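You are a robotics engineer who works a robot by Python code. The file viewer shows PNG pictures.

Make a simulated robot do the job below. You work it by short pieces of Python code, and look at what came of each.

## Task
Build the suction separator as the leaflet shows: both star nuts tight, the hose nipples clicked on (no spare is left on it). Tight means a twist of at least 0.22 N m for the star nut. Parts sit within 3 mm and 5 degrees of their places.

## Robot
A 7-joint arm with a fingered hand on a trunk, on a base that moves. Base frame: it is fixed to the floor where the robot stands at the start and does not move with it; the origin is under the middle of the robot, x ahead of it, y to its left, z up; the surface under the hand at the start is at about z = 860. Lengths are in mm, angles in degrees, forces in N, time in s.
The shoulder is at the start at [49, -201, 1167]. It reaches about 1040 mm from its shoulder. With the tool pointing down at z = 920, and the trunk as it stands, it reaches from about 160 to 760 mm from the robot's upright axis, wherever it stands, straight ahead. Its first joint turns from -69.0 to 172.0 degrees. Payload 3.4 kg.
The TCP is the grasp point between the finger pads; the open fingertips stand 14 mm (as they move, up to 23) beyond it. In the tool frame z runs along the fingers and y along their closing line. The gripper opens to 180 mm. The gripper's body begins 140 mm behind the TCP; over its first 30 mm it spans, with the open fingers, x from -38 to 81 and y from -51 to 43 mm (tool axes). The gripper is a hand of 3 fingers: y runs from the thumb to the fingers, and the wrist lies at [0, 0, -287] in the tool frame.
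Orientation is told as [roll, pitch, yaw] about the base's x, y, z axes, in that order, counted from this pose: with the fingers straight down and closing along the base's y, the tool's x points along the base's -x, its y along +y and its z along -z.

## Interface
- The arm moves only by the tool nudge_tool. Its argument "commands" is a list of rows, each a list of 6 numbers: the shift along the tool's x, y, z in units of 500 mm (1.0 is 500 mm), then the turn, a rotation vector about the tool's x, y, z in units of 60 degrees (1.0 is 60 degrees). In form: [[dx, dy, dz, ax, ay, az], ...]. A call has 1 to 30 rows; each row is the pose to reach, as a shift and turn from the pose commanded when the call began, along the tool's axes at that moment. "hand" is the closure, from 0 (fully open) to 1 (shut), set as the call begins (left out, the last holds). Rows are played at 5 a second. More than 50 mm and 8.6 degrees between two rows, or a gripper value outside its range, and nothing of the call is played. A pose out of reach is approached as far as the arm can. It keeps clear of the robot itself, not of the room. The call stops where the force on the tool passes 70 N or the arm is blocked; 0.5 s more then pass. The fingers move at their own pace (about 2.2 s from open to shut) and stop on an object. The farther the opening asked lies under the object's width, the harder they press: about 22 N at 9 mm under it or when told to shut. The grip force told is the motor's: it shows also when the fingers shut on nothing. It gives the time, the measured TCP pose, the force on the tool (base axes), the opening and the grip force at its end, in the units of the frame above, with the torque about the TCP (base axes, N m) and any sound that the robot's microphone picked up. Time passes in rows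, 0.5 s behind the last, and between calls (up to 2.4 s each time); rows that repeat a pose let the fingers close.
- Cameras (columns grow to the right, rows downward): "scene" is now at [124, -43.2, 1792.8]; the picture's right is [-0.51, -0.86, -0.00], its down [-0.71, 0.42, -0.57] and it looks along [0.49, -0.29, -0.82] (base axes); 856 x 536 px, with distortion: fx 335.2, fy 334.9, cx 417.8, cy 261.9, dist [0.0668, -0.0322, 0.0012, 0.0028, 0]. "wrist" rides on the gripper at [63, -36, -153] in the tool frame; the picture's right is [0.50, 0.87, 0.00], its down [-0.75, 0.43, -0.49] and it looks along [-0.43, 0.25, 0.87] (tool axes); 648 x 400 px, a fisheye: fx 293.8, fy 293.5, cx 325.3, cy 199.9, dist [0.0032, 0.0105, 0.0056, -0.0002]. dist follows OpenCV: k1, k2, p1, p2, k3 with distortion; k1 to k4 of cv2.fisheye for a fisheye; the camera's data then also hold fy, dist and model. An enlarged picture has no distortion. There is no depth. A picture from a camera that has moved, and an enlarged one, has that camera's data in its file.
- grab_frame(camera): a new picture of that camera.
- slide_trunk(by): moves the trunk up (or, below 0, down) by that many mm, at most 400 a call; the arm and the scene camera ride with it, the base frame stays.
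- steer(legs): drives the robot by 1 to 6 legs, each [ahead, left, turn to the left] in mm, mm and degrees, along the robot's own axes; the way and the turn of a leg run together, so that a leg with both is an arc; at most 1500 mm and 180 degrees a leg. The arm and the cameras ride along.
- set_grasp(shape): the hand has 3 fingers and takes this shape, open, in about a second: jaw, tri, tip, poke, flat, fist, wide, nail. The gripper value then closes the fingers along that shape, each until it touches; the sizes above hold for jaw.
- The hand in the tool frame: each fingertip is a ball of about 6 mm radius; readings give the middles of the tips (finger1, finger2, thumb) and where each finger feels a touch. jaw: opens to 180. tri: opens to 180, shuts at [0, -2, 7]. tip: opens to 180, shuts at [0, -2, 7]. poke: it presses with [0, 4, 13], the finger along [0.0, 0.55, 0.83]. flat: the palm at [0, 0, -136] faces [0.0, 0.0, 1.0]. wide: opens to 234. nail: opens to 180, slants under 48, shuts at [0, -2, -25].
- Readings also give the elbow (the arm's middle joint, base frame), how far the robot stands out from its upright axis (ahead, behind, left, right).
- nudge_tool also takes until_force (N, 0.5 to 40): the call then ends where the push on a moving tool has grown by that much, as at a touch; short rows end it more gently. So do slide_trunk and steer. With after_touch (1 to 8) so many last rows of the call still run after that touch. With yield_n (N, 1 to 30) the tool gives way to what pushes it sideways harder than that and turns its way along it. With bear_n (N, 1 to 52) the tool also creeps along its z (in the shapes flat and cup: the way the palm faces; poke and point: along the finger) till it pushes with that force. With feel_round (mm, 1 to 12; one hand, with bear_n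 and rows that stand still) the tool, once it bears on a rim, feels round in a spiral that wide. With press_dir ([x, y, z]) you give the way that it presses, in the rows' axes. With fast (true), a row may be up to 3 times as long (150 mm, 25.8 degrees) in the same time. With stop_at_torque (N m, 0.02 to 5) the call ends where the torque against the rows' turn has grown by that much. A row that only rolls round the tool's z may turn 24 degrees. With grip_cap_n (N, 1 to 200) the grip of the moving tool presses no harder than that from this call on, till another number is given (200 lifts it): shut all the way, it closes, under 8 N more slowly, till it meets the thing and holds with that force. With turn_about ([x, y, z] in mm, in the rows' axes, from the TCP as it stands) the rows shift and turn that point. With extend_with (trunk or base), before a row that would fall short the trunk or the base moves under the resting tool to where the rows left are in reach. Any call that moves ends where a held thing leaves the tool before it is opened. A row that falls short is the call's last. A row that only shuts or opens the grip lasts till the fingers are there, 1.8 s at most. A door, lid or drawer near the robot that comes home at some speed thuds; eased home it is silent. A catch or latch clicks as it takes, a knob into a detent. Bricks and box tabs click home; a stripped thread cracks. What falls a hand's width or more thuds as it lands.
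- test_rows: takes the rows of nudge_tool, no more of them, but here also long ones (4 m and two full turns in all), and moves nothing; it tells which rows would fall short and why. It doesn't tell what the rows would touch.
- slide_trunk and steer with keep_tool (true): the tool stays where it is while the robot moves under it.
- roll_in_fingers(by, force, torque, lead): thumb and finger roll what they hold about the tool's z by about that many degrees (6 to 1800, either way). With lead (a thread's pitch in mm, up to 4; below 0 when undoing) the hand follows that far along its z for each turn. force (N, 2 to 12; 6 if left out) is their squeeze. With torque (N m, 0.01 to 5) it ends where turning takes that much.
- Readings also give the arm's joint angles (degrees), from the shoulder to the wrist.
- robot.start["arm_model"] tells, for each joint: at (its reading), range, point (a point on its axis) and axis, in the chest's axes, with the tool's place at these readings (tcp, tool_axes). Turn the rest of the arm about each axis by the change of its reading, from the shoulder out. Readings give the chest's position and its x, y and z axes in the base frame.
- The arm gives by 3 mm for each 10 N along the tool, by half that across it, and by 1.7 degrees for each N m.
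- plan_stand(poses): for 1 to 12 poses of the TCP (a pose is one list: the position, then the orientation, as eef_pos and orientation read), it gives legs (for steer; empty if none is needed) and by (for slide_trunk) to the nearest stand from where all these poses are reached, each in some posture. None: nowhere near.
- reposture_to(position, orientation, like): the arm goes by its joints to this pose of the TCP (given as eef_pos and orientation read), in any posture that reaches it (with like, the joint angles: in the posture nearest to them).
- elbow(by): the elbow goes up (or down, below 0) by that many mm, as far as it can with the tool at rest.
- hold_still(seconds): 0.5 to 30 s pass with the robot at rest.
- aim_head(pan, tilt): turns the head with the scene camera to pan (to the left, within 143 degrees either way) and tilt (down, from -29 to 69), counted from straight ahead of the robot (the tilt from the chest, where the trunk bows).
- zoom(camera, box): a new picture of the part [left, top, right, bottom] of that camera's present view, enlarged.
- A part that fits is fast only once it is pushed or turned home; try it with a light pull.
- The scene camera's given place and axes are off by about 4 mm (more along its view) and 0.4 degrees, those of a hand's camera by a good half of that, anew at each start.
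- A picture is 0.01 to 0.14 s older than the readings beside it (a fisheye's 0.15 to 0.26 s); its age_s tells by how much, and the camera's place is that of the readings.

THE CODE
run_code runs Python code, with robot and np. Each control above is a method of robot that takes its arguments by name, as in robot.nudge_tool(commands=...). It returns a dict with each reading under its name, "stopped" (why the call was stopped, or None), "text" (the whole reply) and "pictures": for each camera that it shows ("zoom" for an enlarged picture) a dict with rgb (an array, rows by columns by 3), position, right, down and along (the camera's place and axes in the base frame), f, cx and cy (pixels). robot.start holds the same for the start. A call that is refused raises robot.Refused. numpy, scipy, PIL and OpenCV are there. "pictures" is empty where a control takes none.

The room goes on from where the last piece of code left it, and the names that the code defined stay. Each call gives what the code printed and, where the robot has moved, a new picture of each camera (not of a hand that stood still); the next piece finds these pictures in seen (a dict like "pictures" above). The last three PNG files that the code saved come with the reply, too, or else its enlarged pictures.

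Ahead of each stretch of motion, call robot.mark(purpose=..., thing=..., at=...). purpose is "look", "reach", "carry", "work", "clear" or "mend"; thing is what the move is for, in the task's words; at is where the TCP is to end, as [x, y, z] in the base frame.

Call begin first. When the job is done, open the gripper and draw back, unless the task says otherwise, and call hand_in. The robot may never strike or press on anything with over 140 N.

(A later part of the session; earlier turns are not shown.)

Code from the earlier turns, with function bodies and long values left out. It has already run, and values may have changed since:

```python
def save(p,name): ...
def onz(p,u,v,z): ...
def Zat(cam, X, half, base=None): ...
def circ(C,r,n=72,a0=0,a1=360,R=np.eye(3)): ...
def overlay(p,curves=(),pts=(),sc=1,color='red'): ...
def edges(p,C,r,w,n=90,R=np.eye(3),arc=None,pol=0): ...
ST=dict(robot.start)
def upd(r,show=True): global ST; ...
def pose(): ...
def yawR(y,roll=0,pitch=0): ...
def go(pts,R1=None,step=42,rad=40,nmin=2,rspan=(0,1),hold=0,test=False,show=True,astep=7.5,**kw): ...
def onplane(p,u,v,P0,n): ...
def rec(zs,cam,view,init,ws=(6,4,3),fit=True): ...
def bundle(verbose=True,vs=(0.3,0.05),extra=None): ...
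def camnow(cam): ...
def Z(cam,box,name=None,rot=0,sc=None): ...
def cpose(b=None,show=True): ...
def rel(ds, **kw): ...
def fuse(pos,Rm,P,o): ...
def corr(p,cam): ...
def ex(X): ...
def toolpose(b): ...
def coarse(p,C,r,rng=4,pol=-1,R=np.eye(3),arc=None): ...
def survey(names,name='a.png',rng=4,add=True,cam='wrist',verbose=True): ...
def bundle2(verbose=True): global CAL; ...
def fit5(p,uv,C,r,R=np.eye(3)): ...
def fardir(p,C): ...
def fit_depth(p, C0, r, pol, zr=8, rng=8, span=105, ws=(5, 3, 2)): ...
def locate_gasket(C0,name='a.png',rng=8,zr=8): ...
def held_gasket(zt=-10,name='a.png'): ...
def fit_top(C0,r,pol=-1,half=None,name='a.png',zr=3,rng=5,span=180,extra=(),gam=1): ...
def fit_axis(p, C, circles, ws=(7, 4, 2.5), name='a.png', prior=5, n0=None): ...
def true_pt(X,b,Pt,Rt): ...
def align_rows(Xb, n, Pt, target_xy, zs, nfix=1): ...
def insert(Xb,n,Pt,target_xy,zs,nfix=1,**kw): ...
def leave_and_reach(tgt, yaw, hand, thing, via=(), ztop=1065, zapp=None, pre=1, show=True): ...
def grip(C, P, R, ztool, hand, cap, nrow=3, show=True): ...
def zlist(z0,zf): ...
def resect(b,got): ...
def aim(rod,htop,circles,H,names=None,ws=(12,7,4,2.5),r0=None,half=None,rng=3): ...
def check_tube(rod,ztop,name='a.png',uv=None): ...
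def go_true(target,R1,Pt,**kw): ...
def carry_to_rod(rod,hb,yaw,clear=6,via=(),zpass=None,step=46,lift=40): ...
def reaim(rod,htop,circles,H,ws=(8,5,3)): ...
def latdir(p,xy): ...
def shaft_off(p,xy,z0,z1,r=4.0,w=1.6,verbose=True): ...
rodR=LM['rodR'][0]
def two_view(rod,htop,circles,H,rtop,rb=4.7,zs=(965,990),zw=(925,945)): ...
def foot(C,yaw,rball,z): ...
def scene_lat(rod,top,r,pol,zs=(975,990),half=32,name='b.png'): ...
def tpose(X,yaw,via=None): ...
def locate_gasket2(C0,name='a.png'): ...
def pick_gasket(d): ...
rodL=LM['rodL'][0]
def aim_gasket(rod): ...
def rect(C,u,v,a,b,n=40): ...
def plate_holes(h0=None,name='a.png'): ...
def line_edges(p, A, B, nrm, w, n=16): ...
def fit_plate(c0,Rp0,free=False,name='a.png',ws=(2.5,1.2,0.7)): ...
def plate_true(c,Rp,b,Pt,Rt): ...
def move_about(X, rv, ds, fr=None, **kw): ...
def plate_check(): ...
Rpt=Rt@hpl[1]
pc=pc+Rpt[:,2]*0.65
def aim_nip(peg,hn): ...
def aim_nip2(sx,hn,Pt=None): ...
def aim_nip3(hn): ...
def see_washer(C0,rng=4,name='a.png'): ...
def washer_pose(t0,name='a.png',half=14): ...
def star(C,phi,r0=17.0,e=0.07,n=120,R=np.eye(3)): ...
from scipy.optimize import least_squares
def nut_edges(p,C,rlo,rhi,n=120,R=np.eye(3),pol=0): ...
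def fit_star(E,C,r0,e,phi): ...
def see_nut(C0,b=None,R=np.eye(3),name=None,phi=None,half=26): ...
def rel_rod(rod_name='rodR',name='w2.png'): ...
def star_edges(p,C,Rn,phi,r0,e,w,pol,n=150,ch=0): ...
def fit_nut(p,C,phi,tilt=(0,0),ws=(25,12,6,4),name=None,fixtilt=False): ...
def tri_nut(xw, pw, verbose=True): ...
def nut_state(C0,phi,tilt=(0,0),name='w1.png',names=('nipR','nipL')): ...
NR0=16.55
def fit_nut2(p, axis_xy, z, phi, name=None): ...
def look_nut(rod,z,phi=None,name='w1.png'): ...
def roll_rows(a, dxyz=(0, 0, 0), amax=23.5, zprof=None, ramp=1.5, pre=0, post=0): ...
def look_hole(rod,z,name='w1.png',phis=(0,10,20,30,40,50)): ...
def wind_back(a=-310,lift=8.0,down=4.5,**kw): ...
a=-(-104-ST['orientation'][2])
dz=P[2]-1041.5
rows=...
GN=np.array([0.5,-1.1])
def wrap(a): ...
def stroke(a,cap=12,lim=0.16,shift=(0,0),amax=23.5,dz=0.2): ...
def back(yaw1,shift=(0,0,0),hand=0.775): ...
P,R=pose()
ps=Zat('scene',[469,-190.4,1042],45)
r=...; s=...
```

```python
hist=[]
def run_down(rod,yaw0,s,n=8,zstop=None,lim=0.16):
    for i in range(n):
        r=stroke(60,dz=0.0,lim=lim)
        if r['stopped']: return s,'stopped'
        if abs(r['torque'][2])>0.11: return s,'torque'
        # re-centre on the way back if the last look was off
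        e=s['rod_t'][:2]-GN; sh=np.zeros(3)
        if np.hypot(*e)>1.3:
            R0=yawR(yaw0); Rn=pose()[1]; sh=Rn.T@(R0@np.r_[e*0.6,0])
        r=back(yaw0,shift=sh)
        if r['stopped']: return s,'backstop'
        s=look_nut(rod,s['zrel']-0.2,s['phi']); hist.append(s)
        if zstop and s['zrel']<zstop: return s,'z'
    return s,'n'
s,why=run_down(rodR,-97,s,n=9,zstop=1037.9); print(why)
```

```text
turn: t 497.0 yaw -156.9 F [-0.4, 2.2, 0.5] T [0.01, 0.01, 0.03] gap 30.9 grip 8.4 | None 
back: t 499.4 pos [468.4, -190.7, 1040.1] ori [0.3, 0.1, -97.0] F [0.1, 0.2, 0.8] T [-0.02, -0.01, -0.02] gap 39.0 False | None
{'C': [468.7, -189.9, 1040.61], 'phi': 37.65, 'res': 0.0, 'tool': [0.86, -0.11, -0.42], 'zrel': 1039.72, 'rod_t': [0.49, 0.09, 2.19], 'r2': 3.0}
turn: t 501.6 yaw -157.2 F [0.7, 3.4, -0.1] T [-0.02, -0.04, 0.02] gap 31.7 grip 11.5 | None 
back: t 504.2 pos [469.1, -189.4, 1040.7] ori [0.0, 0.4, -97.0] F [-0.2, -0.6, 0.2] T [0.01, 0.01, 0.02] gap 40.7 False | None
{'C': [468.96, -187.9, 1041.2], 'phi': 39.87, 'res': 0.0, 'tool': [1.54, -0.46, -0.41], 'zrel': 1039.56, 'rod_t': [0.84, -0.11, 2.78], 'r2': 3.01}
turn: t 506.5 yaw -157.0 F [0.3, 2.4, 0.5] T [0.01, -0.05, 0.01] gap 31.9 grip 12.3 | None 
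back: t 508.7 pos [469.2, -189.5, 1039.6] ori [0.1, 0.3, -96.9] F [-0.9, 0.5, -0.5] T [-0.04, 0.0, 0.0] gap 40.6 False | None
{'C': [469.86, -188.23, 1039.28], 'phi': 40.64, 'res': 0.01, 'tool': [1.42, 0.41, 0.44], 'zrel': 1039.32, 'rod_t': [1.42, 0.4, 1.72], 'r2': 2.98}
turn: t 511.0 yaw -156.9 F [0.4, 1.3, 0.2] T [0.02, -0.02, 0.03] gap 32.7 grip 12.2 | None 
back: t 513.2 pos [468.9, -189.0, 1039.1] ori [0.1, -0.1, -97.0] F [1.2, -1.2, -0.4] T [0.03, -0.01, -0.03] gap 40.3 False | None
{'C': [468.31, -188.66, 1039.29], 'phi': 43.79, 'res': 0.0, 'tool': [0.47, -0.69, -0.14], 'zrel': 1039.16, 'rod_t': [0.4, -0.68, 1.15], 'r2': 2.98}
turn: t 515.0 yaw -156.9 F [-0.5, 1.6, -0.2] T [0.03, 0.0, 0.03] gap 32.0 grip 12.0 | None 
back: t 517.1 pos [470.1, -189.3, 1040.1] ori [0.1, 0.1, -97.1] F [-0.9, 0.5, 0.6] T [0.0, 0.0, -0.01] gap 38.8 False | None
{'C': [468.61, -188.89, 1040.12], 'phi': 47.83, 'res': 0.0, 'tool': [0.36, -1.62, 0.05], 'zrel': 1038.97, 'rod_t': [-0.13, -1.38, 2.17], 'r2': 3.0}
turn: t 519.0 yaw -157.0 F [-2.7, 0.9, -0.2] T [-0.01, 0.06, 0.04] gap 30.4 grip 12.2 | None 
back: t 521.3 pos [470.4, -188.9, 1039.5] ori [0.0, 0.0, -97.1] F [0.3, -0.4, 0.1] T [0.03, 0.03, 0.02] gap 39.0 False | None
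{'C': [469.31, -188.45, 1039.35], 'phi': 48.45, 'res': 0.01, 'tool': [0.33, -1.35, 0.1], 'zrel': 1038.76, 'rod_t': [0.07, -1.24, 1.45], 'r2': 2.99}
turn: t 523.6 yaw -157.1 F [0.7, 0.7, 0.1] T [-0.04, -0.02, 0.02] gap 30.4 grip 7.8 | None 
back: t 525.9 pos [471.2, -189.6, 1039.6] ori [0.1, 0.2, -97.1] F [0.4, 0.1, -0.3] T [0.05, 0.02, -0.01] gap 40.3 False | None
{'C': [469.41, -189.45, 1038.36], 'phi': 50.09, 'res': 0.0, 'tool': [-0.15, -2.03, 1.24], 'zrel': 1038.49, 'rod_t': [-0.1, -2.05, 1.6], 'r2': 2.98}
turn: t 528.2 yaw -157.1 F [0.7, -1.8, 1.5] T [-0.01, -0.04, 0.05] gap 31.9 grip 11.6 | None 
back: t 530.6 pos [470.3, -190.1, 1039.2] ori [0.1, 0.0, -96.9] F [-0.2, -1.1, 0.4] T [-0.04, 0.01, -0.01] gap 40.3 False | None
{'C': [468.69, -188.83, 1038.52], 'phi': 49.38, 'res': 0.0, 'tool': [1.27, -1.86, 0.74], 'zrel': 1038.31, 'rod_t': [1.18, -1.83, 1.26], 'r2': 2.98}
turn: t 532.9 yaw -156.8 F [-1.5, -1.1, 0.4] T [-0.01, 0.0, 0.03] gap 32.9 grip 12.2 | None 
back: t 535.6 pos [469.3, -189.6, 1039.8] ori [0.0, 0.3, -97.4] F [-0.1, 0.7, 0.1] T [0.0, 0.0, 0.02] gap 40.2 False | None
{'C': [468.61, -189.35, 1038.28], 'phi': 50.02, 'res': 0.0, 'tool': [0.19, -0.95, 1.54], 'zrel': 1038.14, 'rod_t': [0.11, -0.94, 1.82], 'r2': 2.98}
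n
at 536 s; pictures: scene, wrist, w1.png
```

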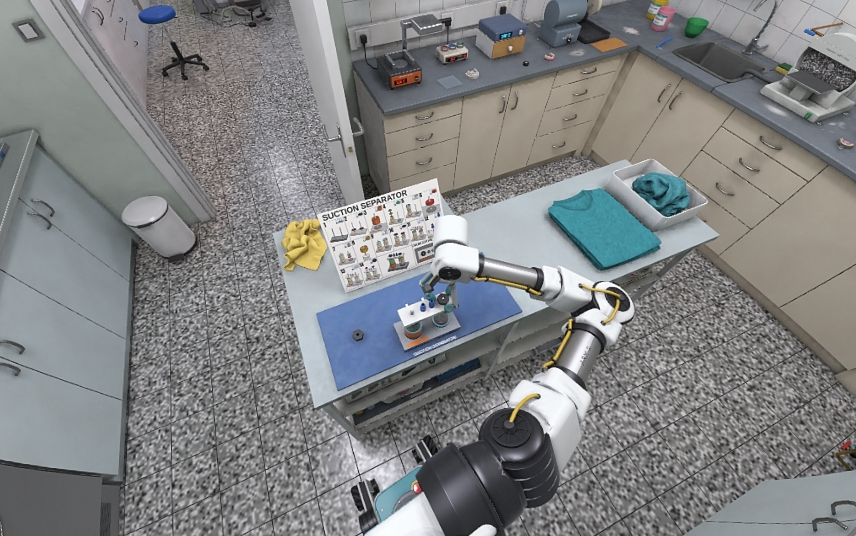

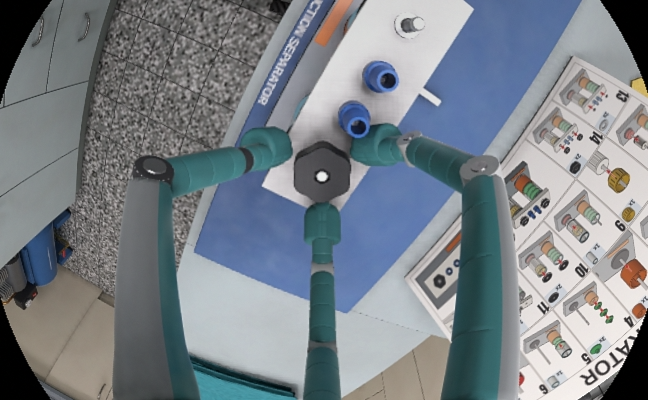

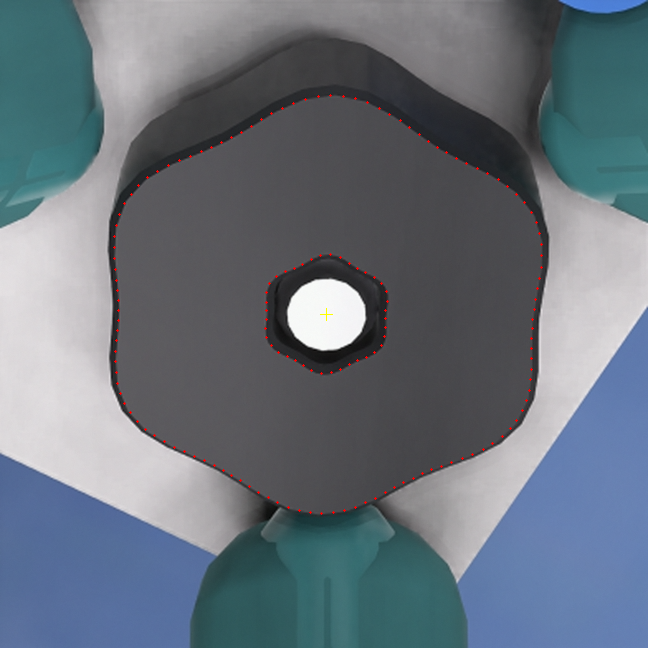

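```python
def run_down(rod,yaw0,s,n=8,zstop=None,lim=0.16,amax=23.5,cap=12):
    for i in range(n):
        r=stroke(60,dz=0.0,lim=lim,amax=amax,cap=cap)
        if r['stopped']: return s,'stopped'
        if abs(r['torque'][2])>0.11: return s,'torque'
        e=s['rod_t'][:2]-GN; sh=np.zeros(3)
        if np.hypot(*e)>1.3:
            R0=yawR(yaw0); Rn=pose()[1]; sh=Rn.T@(R0@np.r_[e*0.6,0])
        r=back(yaw0,shift=sh)
        if r['stopped']: return s,'backstop'
        s0=s; s=look_nut(rod,s['zrel']-0.2,s['phi']); hist.append(s)
        if s0['zrel']-s['zrel']<0.08: return s,'no descent'
        if zstop and s['zrel']<zstop: return s,'z'
    return s,'n'
s,why=run_down(rodR,-97,s,n=7,amax=15); print(why)
```

```text
turn: t 537.9 yaw -157.1 F [0.1, -0.5, -0.3] T [-0.02, 0.02, 0.04] gap 32.1 grip 9.9 | None 
back: t 540.0 pos [470.5, -188.0, 1039.3] ori [0.0, 0.2, -97.1] F [0.7, 0.1, -0.1] T [-0.01, -0.01, -0.01] gap 41.9 False | None
{'C': [468.99, -188.41, 1038.65], 'phi': 53.75, 'res': 0.0, 'tool': [-0.64, -1.53, 0.62], 'zrel': 1037.93, 'rod_t': [-0.95, -1.39, 1.26], 'r2': 2.99}
turn: t 542.1 yaw -156.9 F [0.2, -1.7, 0.1] T [-0.01, -0.04, 0.04] gap 32.6 grip 11.9 | None 
back: t 544.4 pos [469.4, -190.8, 1038.8] ori [0.1, 0.3, -96.8] F [-0.5, 0.8, -0.2] T [-0.03, -0.03, 0.01] gap 40.2 False | None
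{'C': [467.75, -189.49, 1037.27], 'phi': 57.1, 'res': 0.0, 'tool': [1.03, -2.12, 1.7], 'zrel': 1037.68, 'rod_t': [1.21, -2.2, 0.97], 'r2': 2.97}
turn: t 546.6 yaw -157.1 F [-2.1, -0.2, -0.6] T [0.02, 0.01, 0.04] gap 32.1 grip 8.4 | None 
back: t 548.8 pos [468.5, -190.0, 1038.5] ori [0.4, 0.2, -97.1] F [-0.6, 0.0, 0.1] T [-0.01, -0.02, 0.03] gap 40.2 False | None
{'C': [467.77, -189.06, 1037.17], 'phi': 1.54, 'res': 0.0, 'tool': [0.86, -1.13, 1.43], 'zrel': 1037.56, 'rod_t': [1.01, -1.24, 0.6], 'r2': 2.97}
turn: t 551.0 yaw -157.2 F [2.3, 1.9, 0.3] T [0.0, -0.04, 0.02] gap 32.0 grip 11.0 | None 
back: t 553.2 pos [468.0, -189.5, 1039.4] ori [0.4, 0.4, -97.0] F [0.5, 0.0, 0.5] T [0.02, 0.03, 0.07] gap 41.5 False | None
{'C': [467.73, -188.73, 1037.26], 'phi': 3.29, 'res': 0.0, 'tool': [0.61, -0.65, 2.36], 'zrel': 1037.35, 'rod_t': [0.65, -0.68, 1.62], 'r2': 2.97}
turn: t 555.9 yaw -156.9 F [-2.4, 0.3, 0.2] T [-0.01, 0.02, 0.06] gap 32.5 grip 10.6 | None 
back: t 558.4 pos [468.9, -188.9, 1039.1] ori [-0.1, 0.4, -96.9] F [0.5, 0.7, -0.6] T [0.03, -0.03, 0.01] gap 39.6 False | None
{'C': [468.37, -189.16, 1036.7], 'phi': 2.7, 'res': 0.0, 'tool': [-0.39, -0.74, 2.43], 'zrel': 1037.13, 'rod_t': [-0.21, -0.85, 1.13], 'r2': 2.97}
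turn: t 561.0 yaw -156.7 F [1.7, 2.0, -0.2] T [-0.02, -0.04, 0.01] gap 31.6 grip 12.1 | None 
back: t 563.5 pos [469.5, -190.5, 1039.2] ori [0.2, -0.1, -97.2] F [-0.6, -0.1, 0.0] T [-0.02, -0.03, -0.01] gap 40.2 False | None
{'C': [468.65, -189.37, 1037.48], 'phi': 3.5, 'res': 0.0, 'tool': [0.94, -1.13, 1.82], 'zrel': 1036.93, 'rod_t': [0.71, -1.02, 1.3], 'r2': 2.99}
turn: t 566.5 yaw -157.1 F [0.9, 1.5, 0.2] T [0.04, -0.01, 0.17] gap 32.4 grip 12.1 | None 
torque
at 566 s; pictures: scene, wrist, w1.png
```

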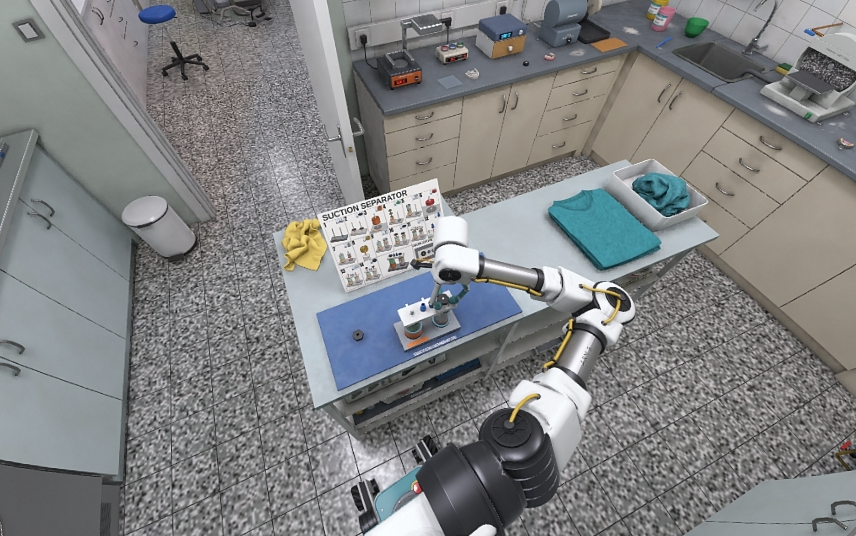

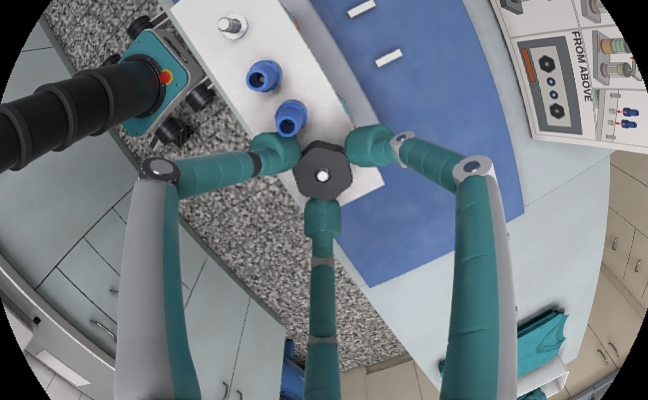

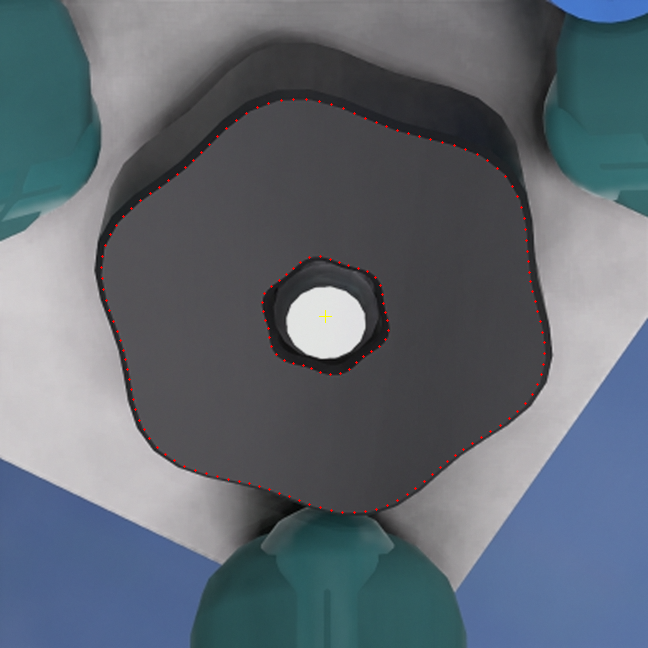

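```python
s0=look_nut(rodR,1036.8,None,name=None)
r=back(-103,shift=(0,0,1.5))
s1=look_nut(rodR,1036.8,None,name=None)
rows=[[0.]*6]*2+[[0,0,0,0,0,a/60] for a in np.arange(3,53,3.0)]
r=upd(robot.nudge_tool(commands=[list(map(float,x_)) for x_ in rows],hand=1.0,grip_cap_n=22,stop_at_torque=0.29))
s2=look_nut(rodR,1036.7,None)
```

```text
{'C': [469.54, -188.27, 1036.27], 'phi': 7.2, 'res': 0.0, 'tool': [0.89, -0.81, 2.15], 'zrel': 1036.71, 'rod_t': [1.08, -0.91, 0.42], 'r2': 2.97}
back: t 569.0 pos [468.7, -189.9, 1037.7] ori [0.0, 0.3, -103.3] F [-0.3, -0.1, 1.3] T [0.02, 0.02, -0.02] gap 39.3 False | None
{'C': [468.69, -188.89, 1036.31], 'phi': 7.7, 'res': 0.0, 'tool': [0.85, -0.37, 1.56], 'zrel': 1036.85, 'rod_t': [1.07, -0.51, -0.13], 'r2': 2.97}
t: 575.9
eef_pos: [468.0, -187.7, 1036.9]
orientation: [-0.1, 0.4, -143.1]
contact_force: [-1.1, 2.4, 0.1]
torque: [-0.07, -0.04, 0.28]
finger_gap: 30.9
grip_force: 22.4
fingertips: [[20.1, 10.4, 7.0], [-17.6, 10.8, 5.7], [-0.4, -18.3, 5.8]]
touch: [[15.9, 10.3, 6.4], [-15.3, 10.2, 5.9], [-0.5, -15.0, 6.3]]
joint angles: [52.9, 72.3, -41.1, 131.9, 89.8, -106.0, 107.8]
joints allow a turn about the tool's z of: [60.0, -280.0]
robot x, y, heading: [39.7, 156.9, -0.2]
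chest position: [49.4, 150.7, 1293.4]
stopped in row 17: the torque grew by the amount asked; the commanded pose is now the measured one
{'C': [469.44, -188.15, 1036.23], 'phi': 34.39, 'res': 0.0, 'tool': [0.87, 0.83, 0.86], 'zrel': 1036.58, 'rod_t': [1.03, 0.76, -0.91], 'r2': 2.97}
at 576 s; pictures: scene, wrist, w1.png
```

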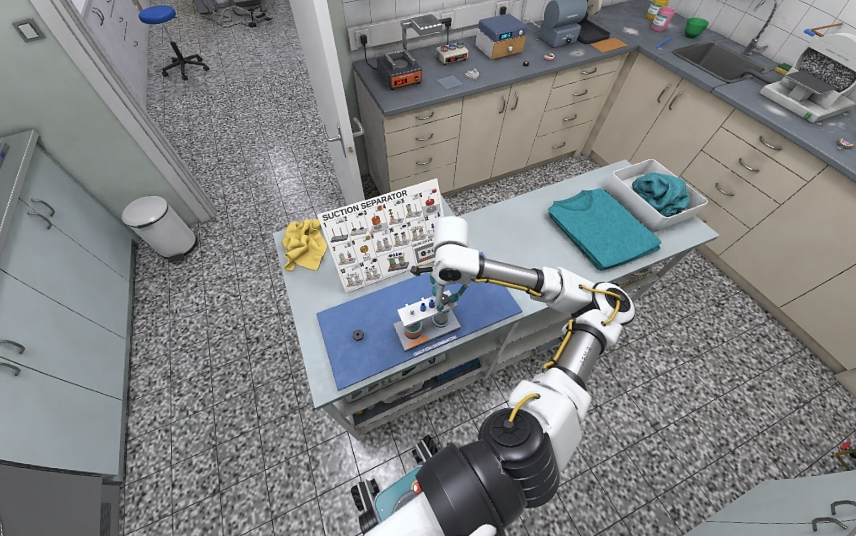

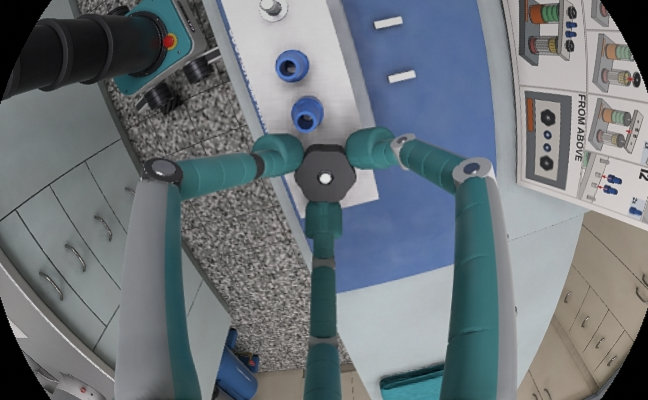

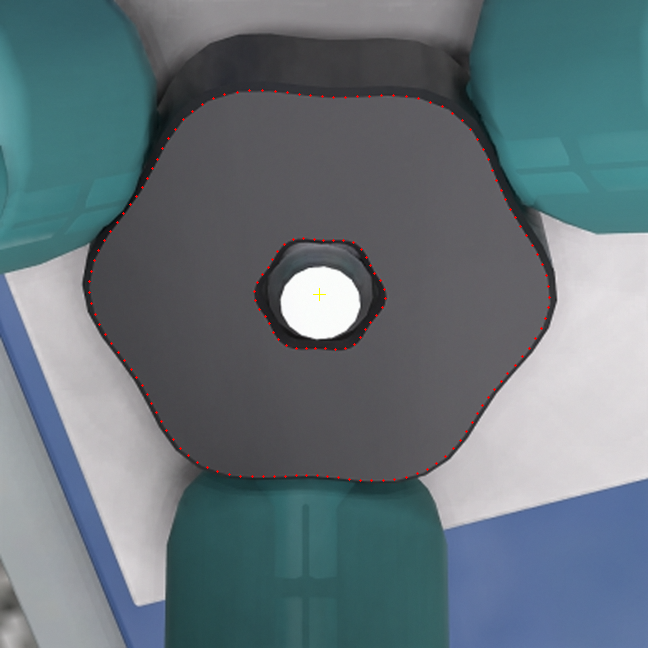

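```python
b,got=survey(['nipR','nipL','rodL','rodR'],None,rng=4,add=False)
if 'rodL' in got and 'rodR' in got:
    v=got['rodL'][1]-got['rodR'][1]; print('az',np.degrees(np.arctan2(v[1],v[0])),'was',np.degrees(np.arctan2(*(rodL-rodR)[1::-1])))
rows=[[0,0,0,0,0,a/60] for a in (2,4,6,8,8,8)]
r=upd(robot.nudge_tool(commands=rows,stop_at_torque=0.12))
s3=look_nut(rodR,1036.6,None)
```

```text
nipR d [0.94 2.15] r 3.97/4.00 q 1.00 sc 5.0 
nipL d [0.96 2.07] r 3.96/4.00 q 0.99 sc 4.6 
rodL d [-0.06  2.4 ] r 2.96/2.97 q 1.00 sc 5.0 
rodR d [0.53 2.45] r 2.97/2.97 q 1.00 sc 5.0 
az 83.20029966808347 was 82.86921188434144
t: 577.7
eef_pos: [468.1, -187.6, 1036.9]
orientation: [-0.2, 0.5, -151.0]
contact_force: [0.5, 1.8, 0.6]
mean force: [-1.13, 2.62, 0.69]
torque: [-0.01, -0.03, 0.33]
finger_gap: 30.9
grip_force: 22.0
fingertips: [[20.1, 10.4, 7.0], [-18.5, 12.3, 5.6], [-0.4, -18.3, 5.8]]
touch: [[16.1, 10.2, 6.4], [-15.8, 11.2, 6.6], [0.1, -15.4, 6.2]]
joint angles: [52.8, 72.4, -41.0, 132.0, 89.8, -105.9, 115.5]
joints allow a turn about the tool's z of: [50.0, -280.0]
robot x, y, heading: [39.7, 156.9, -0.2]
chest position: [49.3, 151.0, 1293.4]
{'C': [469.52, -187.95, 1036.11], 'phi': 28.21, 'res': 0.0, 'tool': [1.04, 0.8, 0.86], 'zrel': 1036.58, 'rod_t': [1.26, 0.71, -1.03], 'r2': 2.97}
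at 578 s; pictures: scene, wrist, w1.png
```

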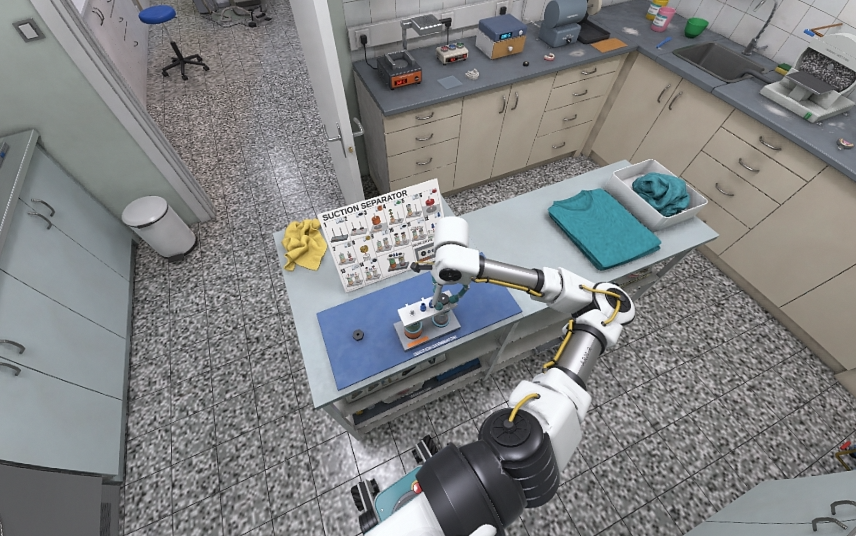

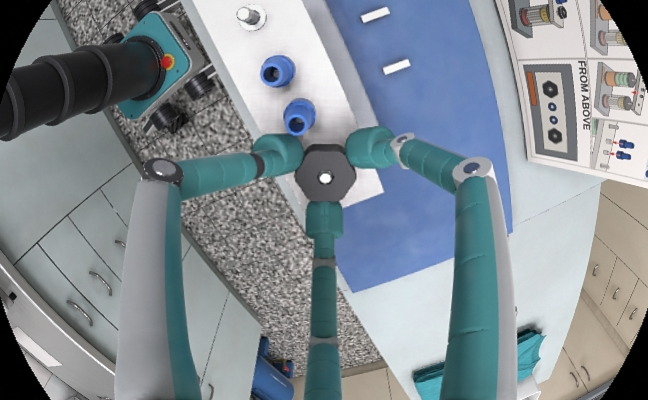

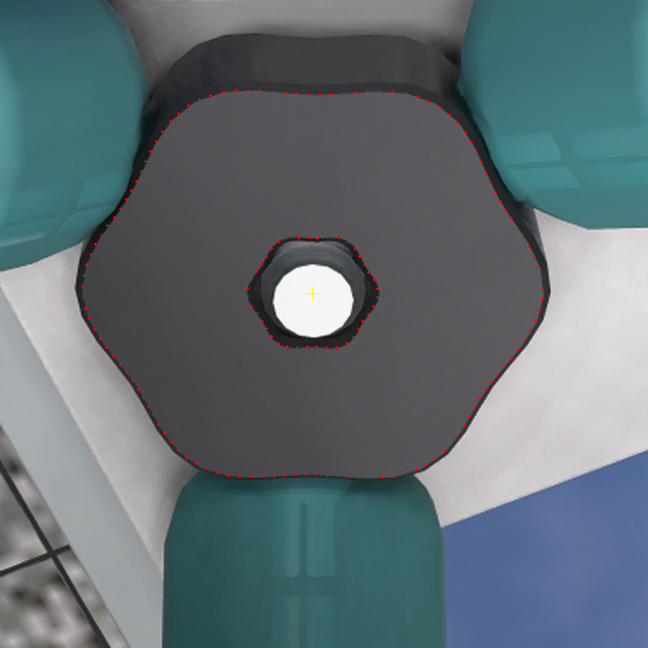

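```python
bs=camnow('scene'); C0=np.array([565,66,885.7])
ps=Zat('scene',C0,30,bs)
im=np.clip((ps['rgb'].astype(float)/255)**0.6*255*1.15,0,255).astype(np.uint8)
pp=dict(ps); pp['rgb']=im
overlay(pp,[star(C0,17,NR0,0.05),star(C0,17,4.73,0.05,40)],[C0]).save('w1.png')
print(ps['rgb'].shape)
b2,got=survey(['nipR','nipL','rodL'],None,rng=4,add=False,cam='scene')
```

```text
(537, 856, 3)
nipR d [ 1.79 -0.73] r 4.56/4.00 q 0.67 sc 2.6 REJ
nipL d [ 1.07 -0.61] r 3.96/4.00 q 1.00 sc 5.0 
rodL d [ 0.34 -0.25] r 2.87/2.97 q 0.91 sc 4.0
at 578 s; pictures: w1.png
```

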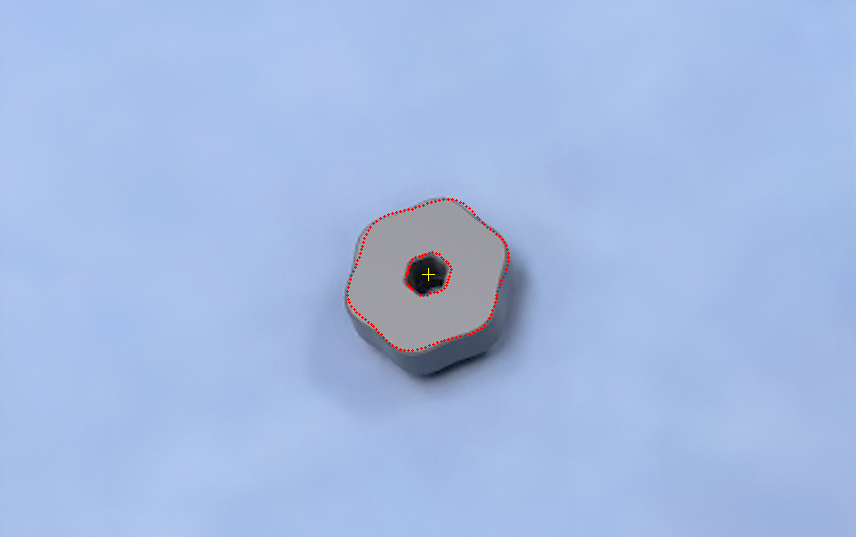

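```python
P,R=pose()
robot.mark(purpose='clear',thing='star nut',at=(P+[0,0,34]).tolist())
r=rel([[0,0,0],[0,0,5],[0,0,20],[0,0,34]],hand=0.73,show=False)
print(r['eef_pos'],r['contact_force'],r['finger_gap'],r['stopped'])
nutL=np.array([565.2,66.5,885.7]); R1=yawR(-43)
T=nutL-R1@np.array([0.5,-1.1,0])+[0,0,19]
robot.mark(purpose='reach',thing='star nut',at=T.tolist())
P,R=pose()
pts=[P+[8,25,14],[530,-40,1085],[T[0],T[1],1030],T]
go(pts,R1,rad=60,rspan=(0.0,0.85),astep=8.3,hold=2,test=True)
r=go(pts,R1,rad=60,rspan=(0.0,0.85),astep=8.3,hold=2)
b=camnow('wrist'); p=Zat('wrist',nutL,26,b); Ct,ph,res=fit_nut2(p,nutL[:2],885.7,17,'w1.png'); P,R=toolpose(b); print(Ct,ph,res,R.T@(Ct-P))
```

```text
[470.6, -187.5, 1071.5] [0.0, 0.0, 0.0] 48.0 None
20 every row is in reach
fingertips at the last pose, as now bent (base frame): [[555.0, 94.0, 896.0], [593.0, 59.0, 896.0], [543.0, 44.0, 896.0]]
t: 583.9
eef_pos: [563.2, 65.4, 902.2]
orientation: [-0.4, -0.3, -43.2]
contact_force: [-0.3, -1.0, -0.9]
mean force: [-0.04, 0.1, -0.21]
torque: [-0.03, -0.02, -0.01]
finger_gap: 48.0
grip_force: 0.1
fingertips: [[25.9, 14.3, 6.9], [-25.8, 14.6, 6.7], [0.2, -30.3, 8.3]]
joint angles: [75.3, 36.9, -87.0, 113.6, 75.7, -89.6, 29.4]
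joints allow a turn about the tool's z of: [150.0, -200.0]
robot x, y, heading: [39.7, 156.9, -0.2]
chest position: [50.4, 152.5, 1292.4]
[564.67  67.22 884.51] 22.909902428469362 0.0013680061502947538 [ 0.28  2.15 17.92]
at 584 s; pictures: scene, wrist, w1.png
```

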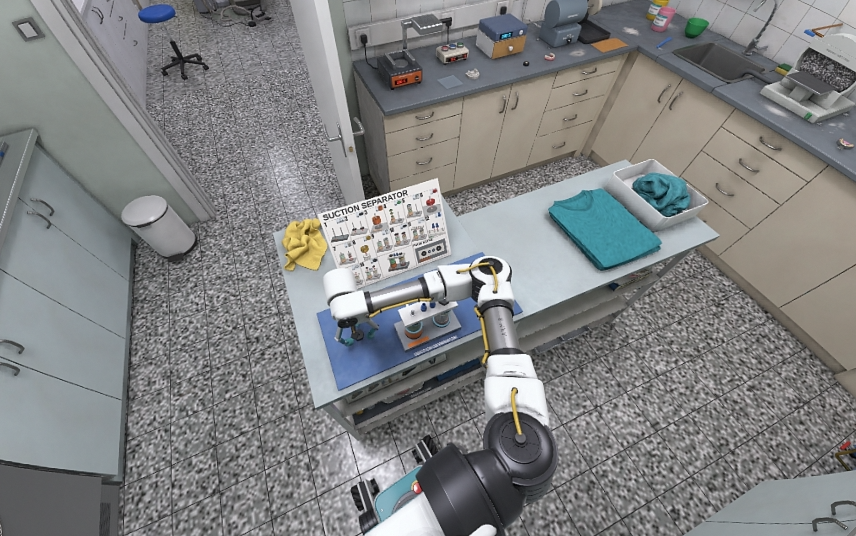

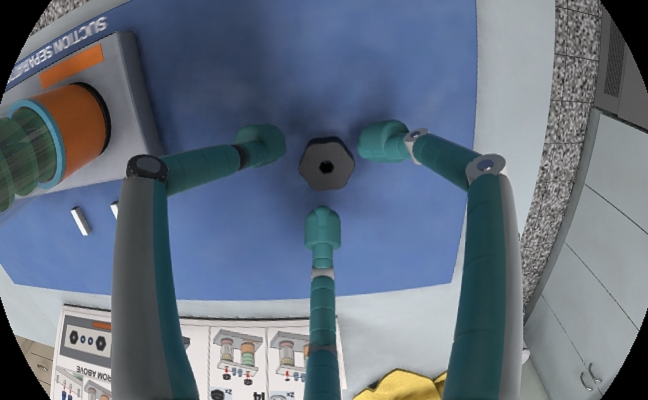

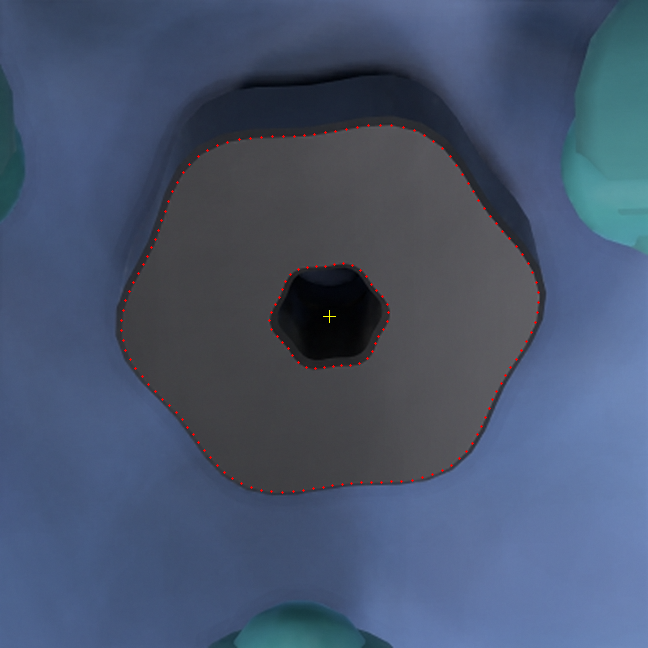

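```python
P,R=pose(); R1=yawR(-37.1)
T=P+(Ct-toolpose(b)[0])-R1@np.array([0.7,-0.8,0.5])
robot.mark(purpose='reach',thing='star nut',at=T.tolist())
r=go([P+(T-P)*[0.8,0.8,0.35],T],R1,step=8,rad=5,hold=0,hand=0.76,show=False)
print(r['eef_pos'],r['orientation'],r['contact_force'],T)
r=rel([[0,0,0]]*5,hand=1.0,grip_cap_n=7)
b=camnow('wrist'); p=Zat('wrist',Ct,24,b); Ct2,ph,res=fit_nut2(p,Ct[:2],Ct[2],23,'w1.png'); P,R=toolpose(b); nut_t=R.T@(Ct2-P); print(Ct2,ph,res,nut_t)
```

```text
[566.9, 68.0, 886.7] [0.2, 0.2, -36.8] [0.4, 0.6, 0.4] [565.49  67.24 884.76]
t: 586.6
eef_pos: [566.6, 68.0, 886.5]
orientation: [0.2, 0.2, -36.8]
contact_force: [-0.3, 0.0, -0.2]
mean force: [0.14, 0.05, 0.22]
torque: [0.03, 0.03, -0.02]
finger_gap: 30.4
grip_force: 4.9
fingertips: [[18.8, 11.9, 7.3], [-18.7, 10.7, 7.9], [0.4, -20.4, 6.5]]
touch: [[16.0, 8.2, 7.1], [-14.9, 8.7, 6.7], [1.2, -17.2, 7.1]]
joint angles: [74.1, 36.5, -88.0, 112.2, 74.4, -87.7, 22.4]
joints allow a turn about the tool's z of: [160.0, -190.0]
robot x, y, heading: [39.7, 156.9, -0.2]
chest position: [50.4, 152.5, 1292.3]
[566.1   68.36 886.19] 22.51968667753584 0.0024123833516616067 [ 0.47 -0.03  0.38]
at 587 s; pictures: scene, wrist, w1.png
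```

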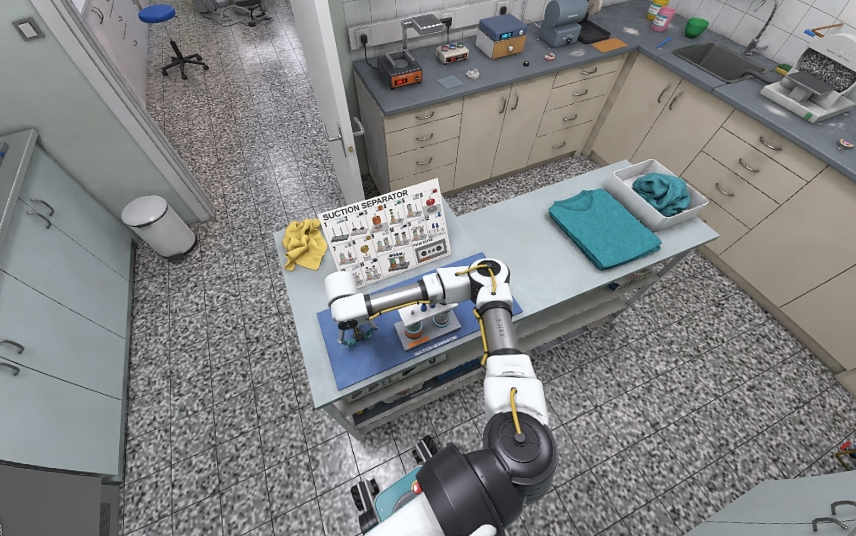

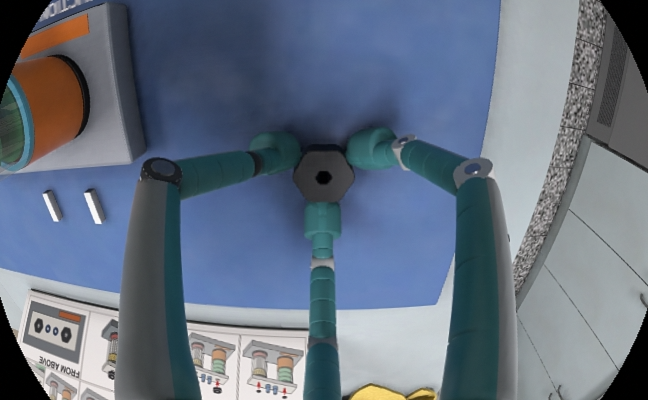

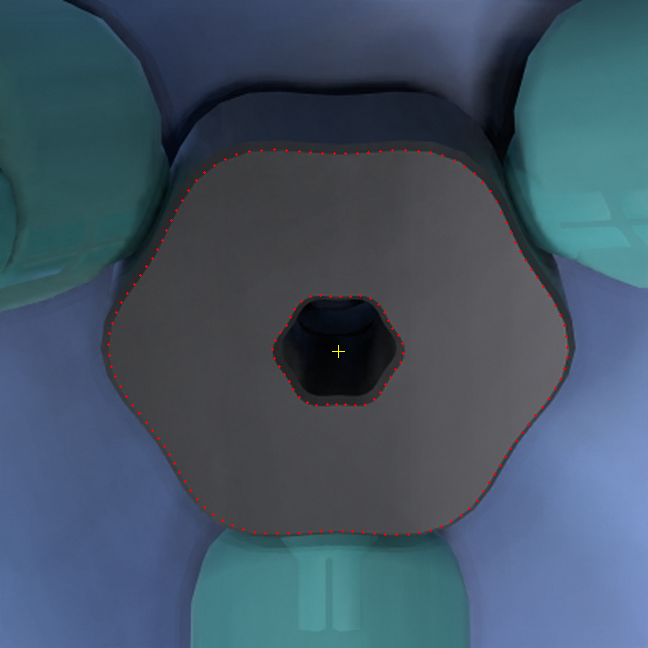

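```python
P,R=pose(); R1=yawR(-37)
T=np.r_[rodL[:2],1038+17.6+8]-R1@nut_t
robot.mark(purpose='carry',thing='star nut',at=T.tolist())
r=go([P+[0,0,40],[545,30,1040],[505,-45,1085],T+[0,0,8],T],R1,rad=45,hold=2)
def over_rod(rod,name='w1.png'):
    b,got=survey(['nipL','nipR','rodR'],'w2.png',rng=4,add=False)
    P,R=toolpose(b); C0=P+R@nut_t
    p=Zat('wrist',C0,24,b); k=16.93/NR0; o=p['position']
    x,res,no,ni,nrm=fit_nut(p,o+(C0-o)*k,23,ws=(25,12,6,4),name=name)
    Ct=o+(x[:3]-o)/k
    print('nut top',Ct.round(2),'tilt',x[3:5].round(1),'res',round(res,3),'tool',(R.T@(Ct-P)).round(2),'bottom',(Ct-17.6*nrm).round(2))
    return b,got,Ct,nrm
b,got,Ct,nrm=over_rod(rodL)
```

```text
t: 589.4
eef_pos: [480.7, -92.4, 1064.8]
orientation: [-0.1, 0.1, -36.8]
contact_force: [0.3, 0.2, -1.1]
mean force: [0.41, 0.07, -0.25]
torque: [0.02, -0.01, -0.02]
finger_gap: 31.3
grip_force: 5.2
fingertips: [[18.8, 11.9, 7.3], [-18.7, 10.7, 7.9], [0.4, -20.4, 6.5]]
touch: [[15.8, 9.7, 7.1], [-15.0, 8.6, 7.5], [1.1, -17.0, 6.1]]
joint angles: [85.1, 63.6, -72.7, 132.8, 96.4, -101.0, 16.0]
joints allow a turn about the tool's z of: [150.0, -180.0]
robot x, y, heading: [39.7, 157.0, -0.2]
chest position: [49.7, 150.5, 1294.6]
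nipL d [ 1.13 -1.32] r 4.19/4.00 q 0.75 sc 1.4 REJ
nipR d [-3.16 -0.79] r 4.32/4.00 q 0.60 sc 0.5 REJ
rodR d [-2.65 -0.17] r 2.79/2.97 q 0.90 sc 1.6 REJ
nut top [ 480.2   -92.   1064.92] tilt [-1.2 -0.1] res 0.002 tool [ 0.63 -0.16  0.09] bottom [ 480.22  -92.37 1047.32]
at 589 s; pictures: scene, wrist, w2.png, w1.png
```

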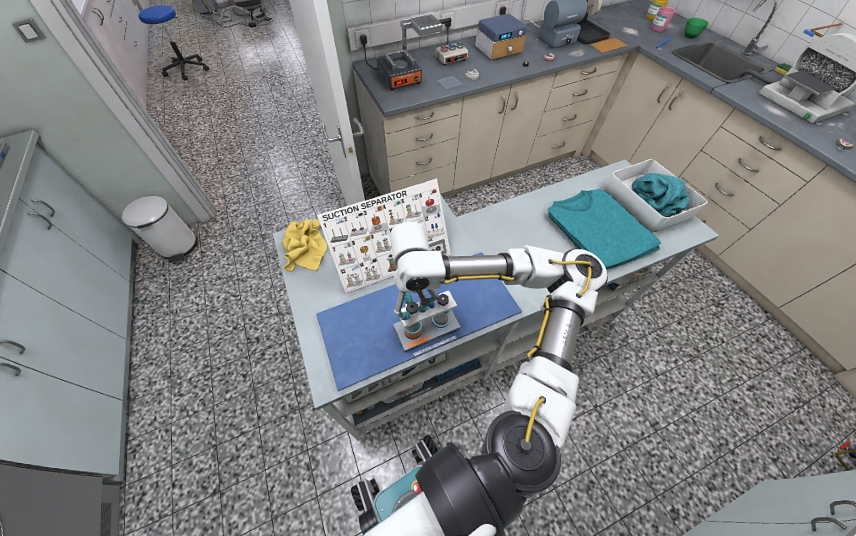

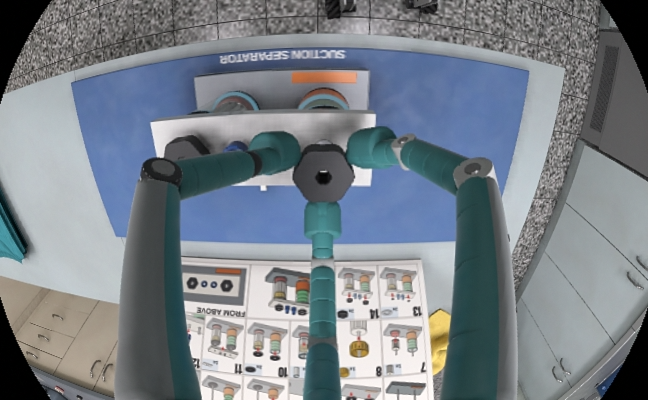

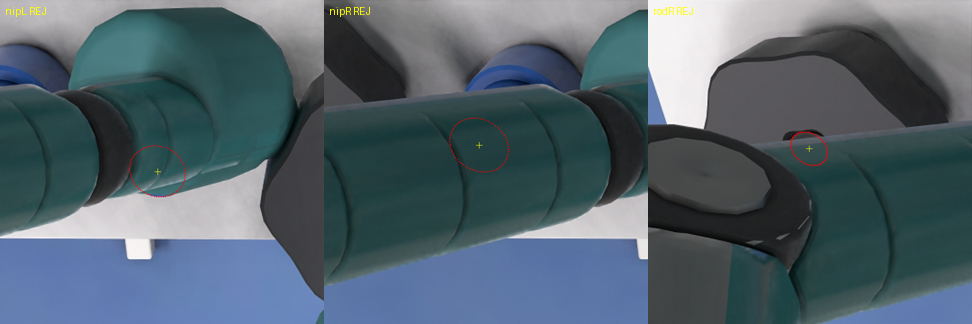

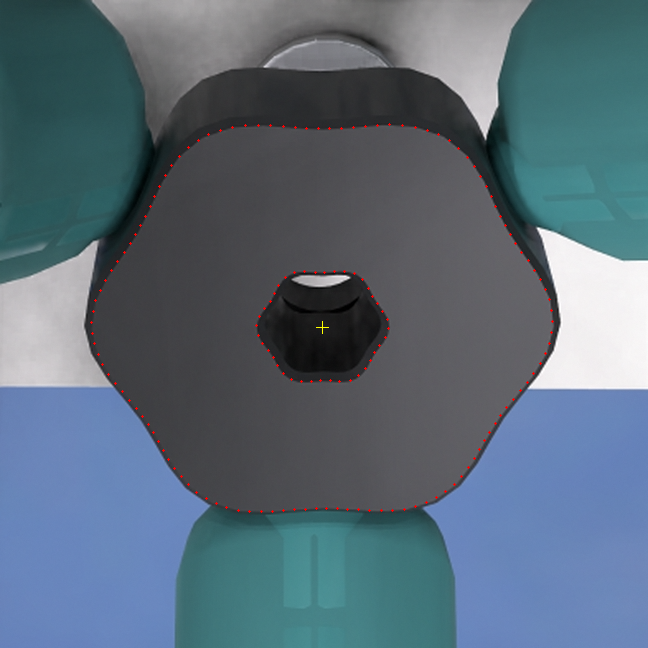

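```python
W0=np.r_[rodL[:2],1019.4]
pw=Zat('wrist',W0+[-6,0.7,0],12,b)
E=edges(pw,W0+[-0.5,0,0],7.85,22,n=180,arc=(133,213))
X=np.array([onz(pw,u,v,1019.4) for u,v in E])
s_=least_squares(lambda c:np.hypot(*(X[:,:2]-c).T)-7.85,W0[:2],loss='cauchy',f_scale=0.08); print('washer',s_.x,np.median(np.abs(s_.fun)),len(E))
overlay(pw,[circ(np.r_[s_.x,1019.4],7.85),X],[]).save('w1.png')
try:
    _,c_,Rp_,xx=fit_plate(pc,Rpt,name='w2.png')
    print('pc',pc,'rodL from plate',c_+Rp_@(Rpt.T@(rodL-pc)))
except Exception as e: print(e)
ps=Zat('scene',[481,-91,1048],40); save(ps,'w3.png')
```

```text
washer [480.42 -91.84] 0.02466126001886071 40
plate [ 474.81 -140.79 1017.75] tool [-24.4  -42.33  47.3 ] n [-0.  0.  1.] az 82.61 dims [85.02 27.98] med 0.014 [16, 9, 8, 11, 16, 16]
pc [ 475.73 -140.02 1017.77] rodL from plate [ 480.82  -91.88 1037.84]
at 589 s; pictures: w1.png, w2.png, w3.png
```

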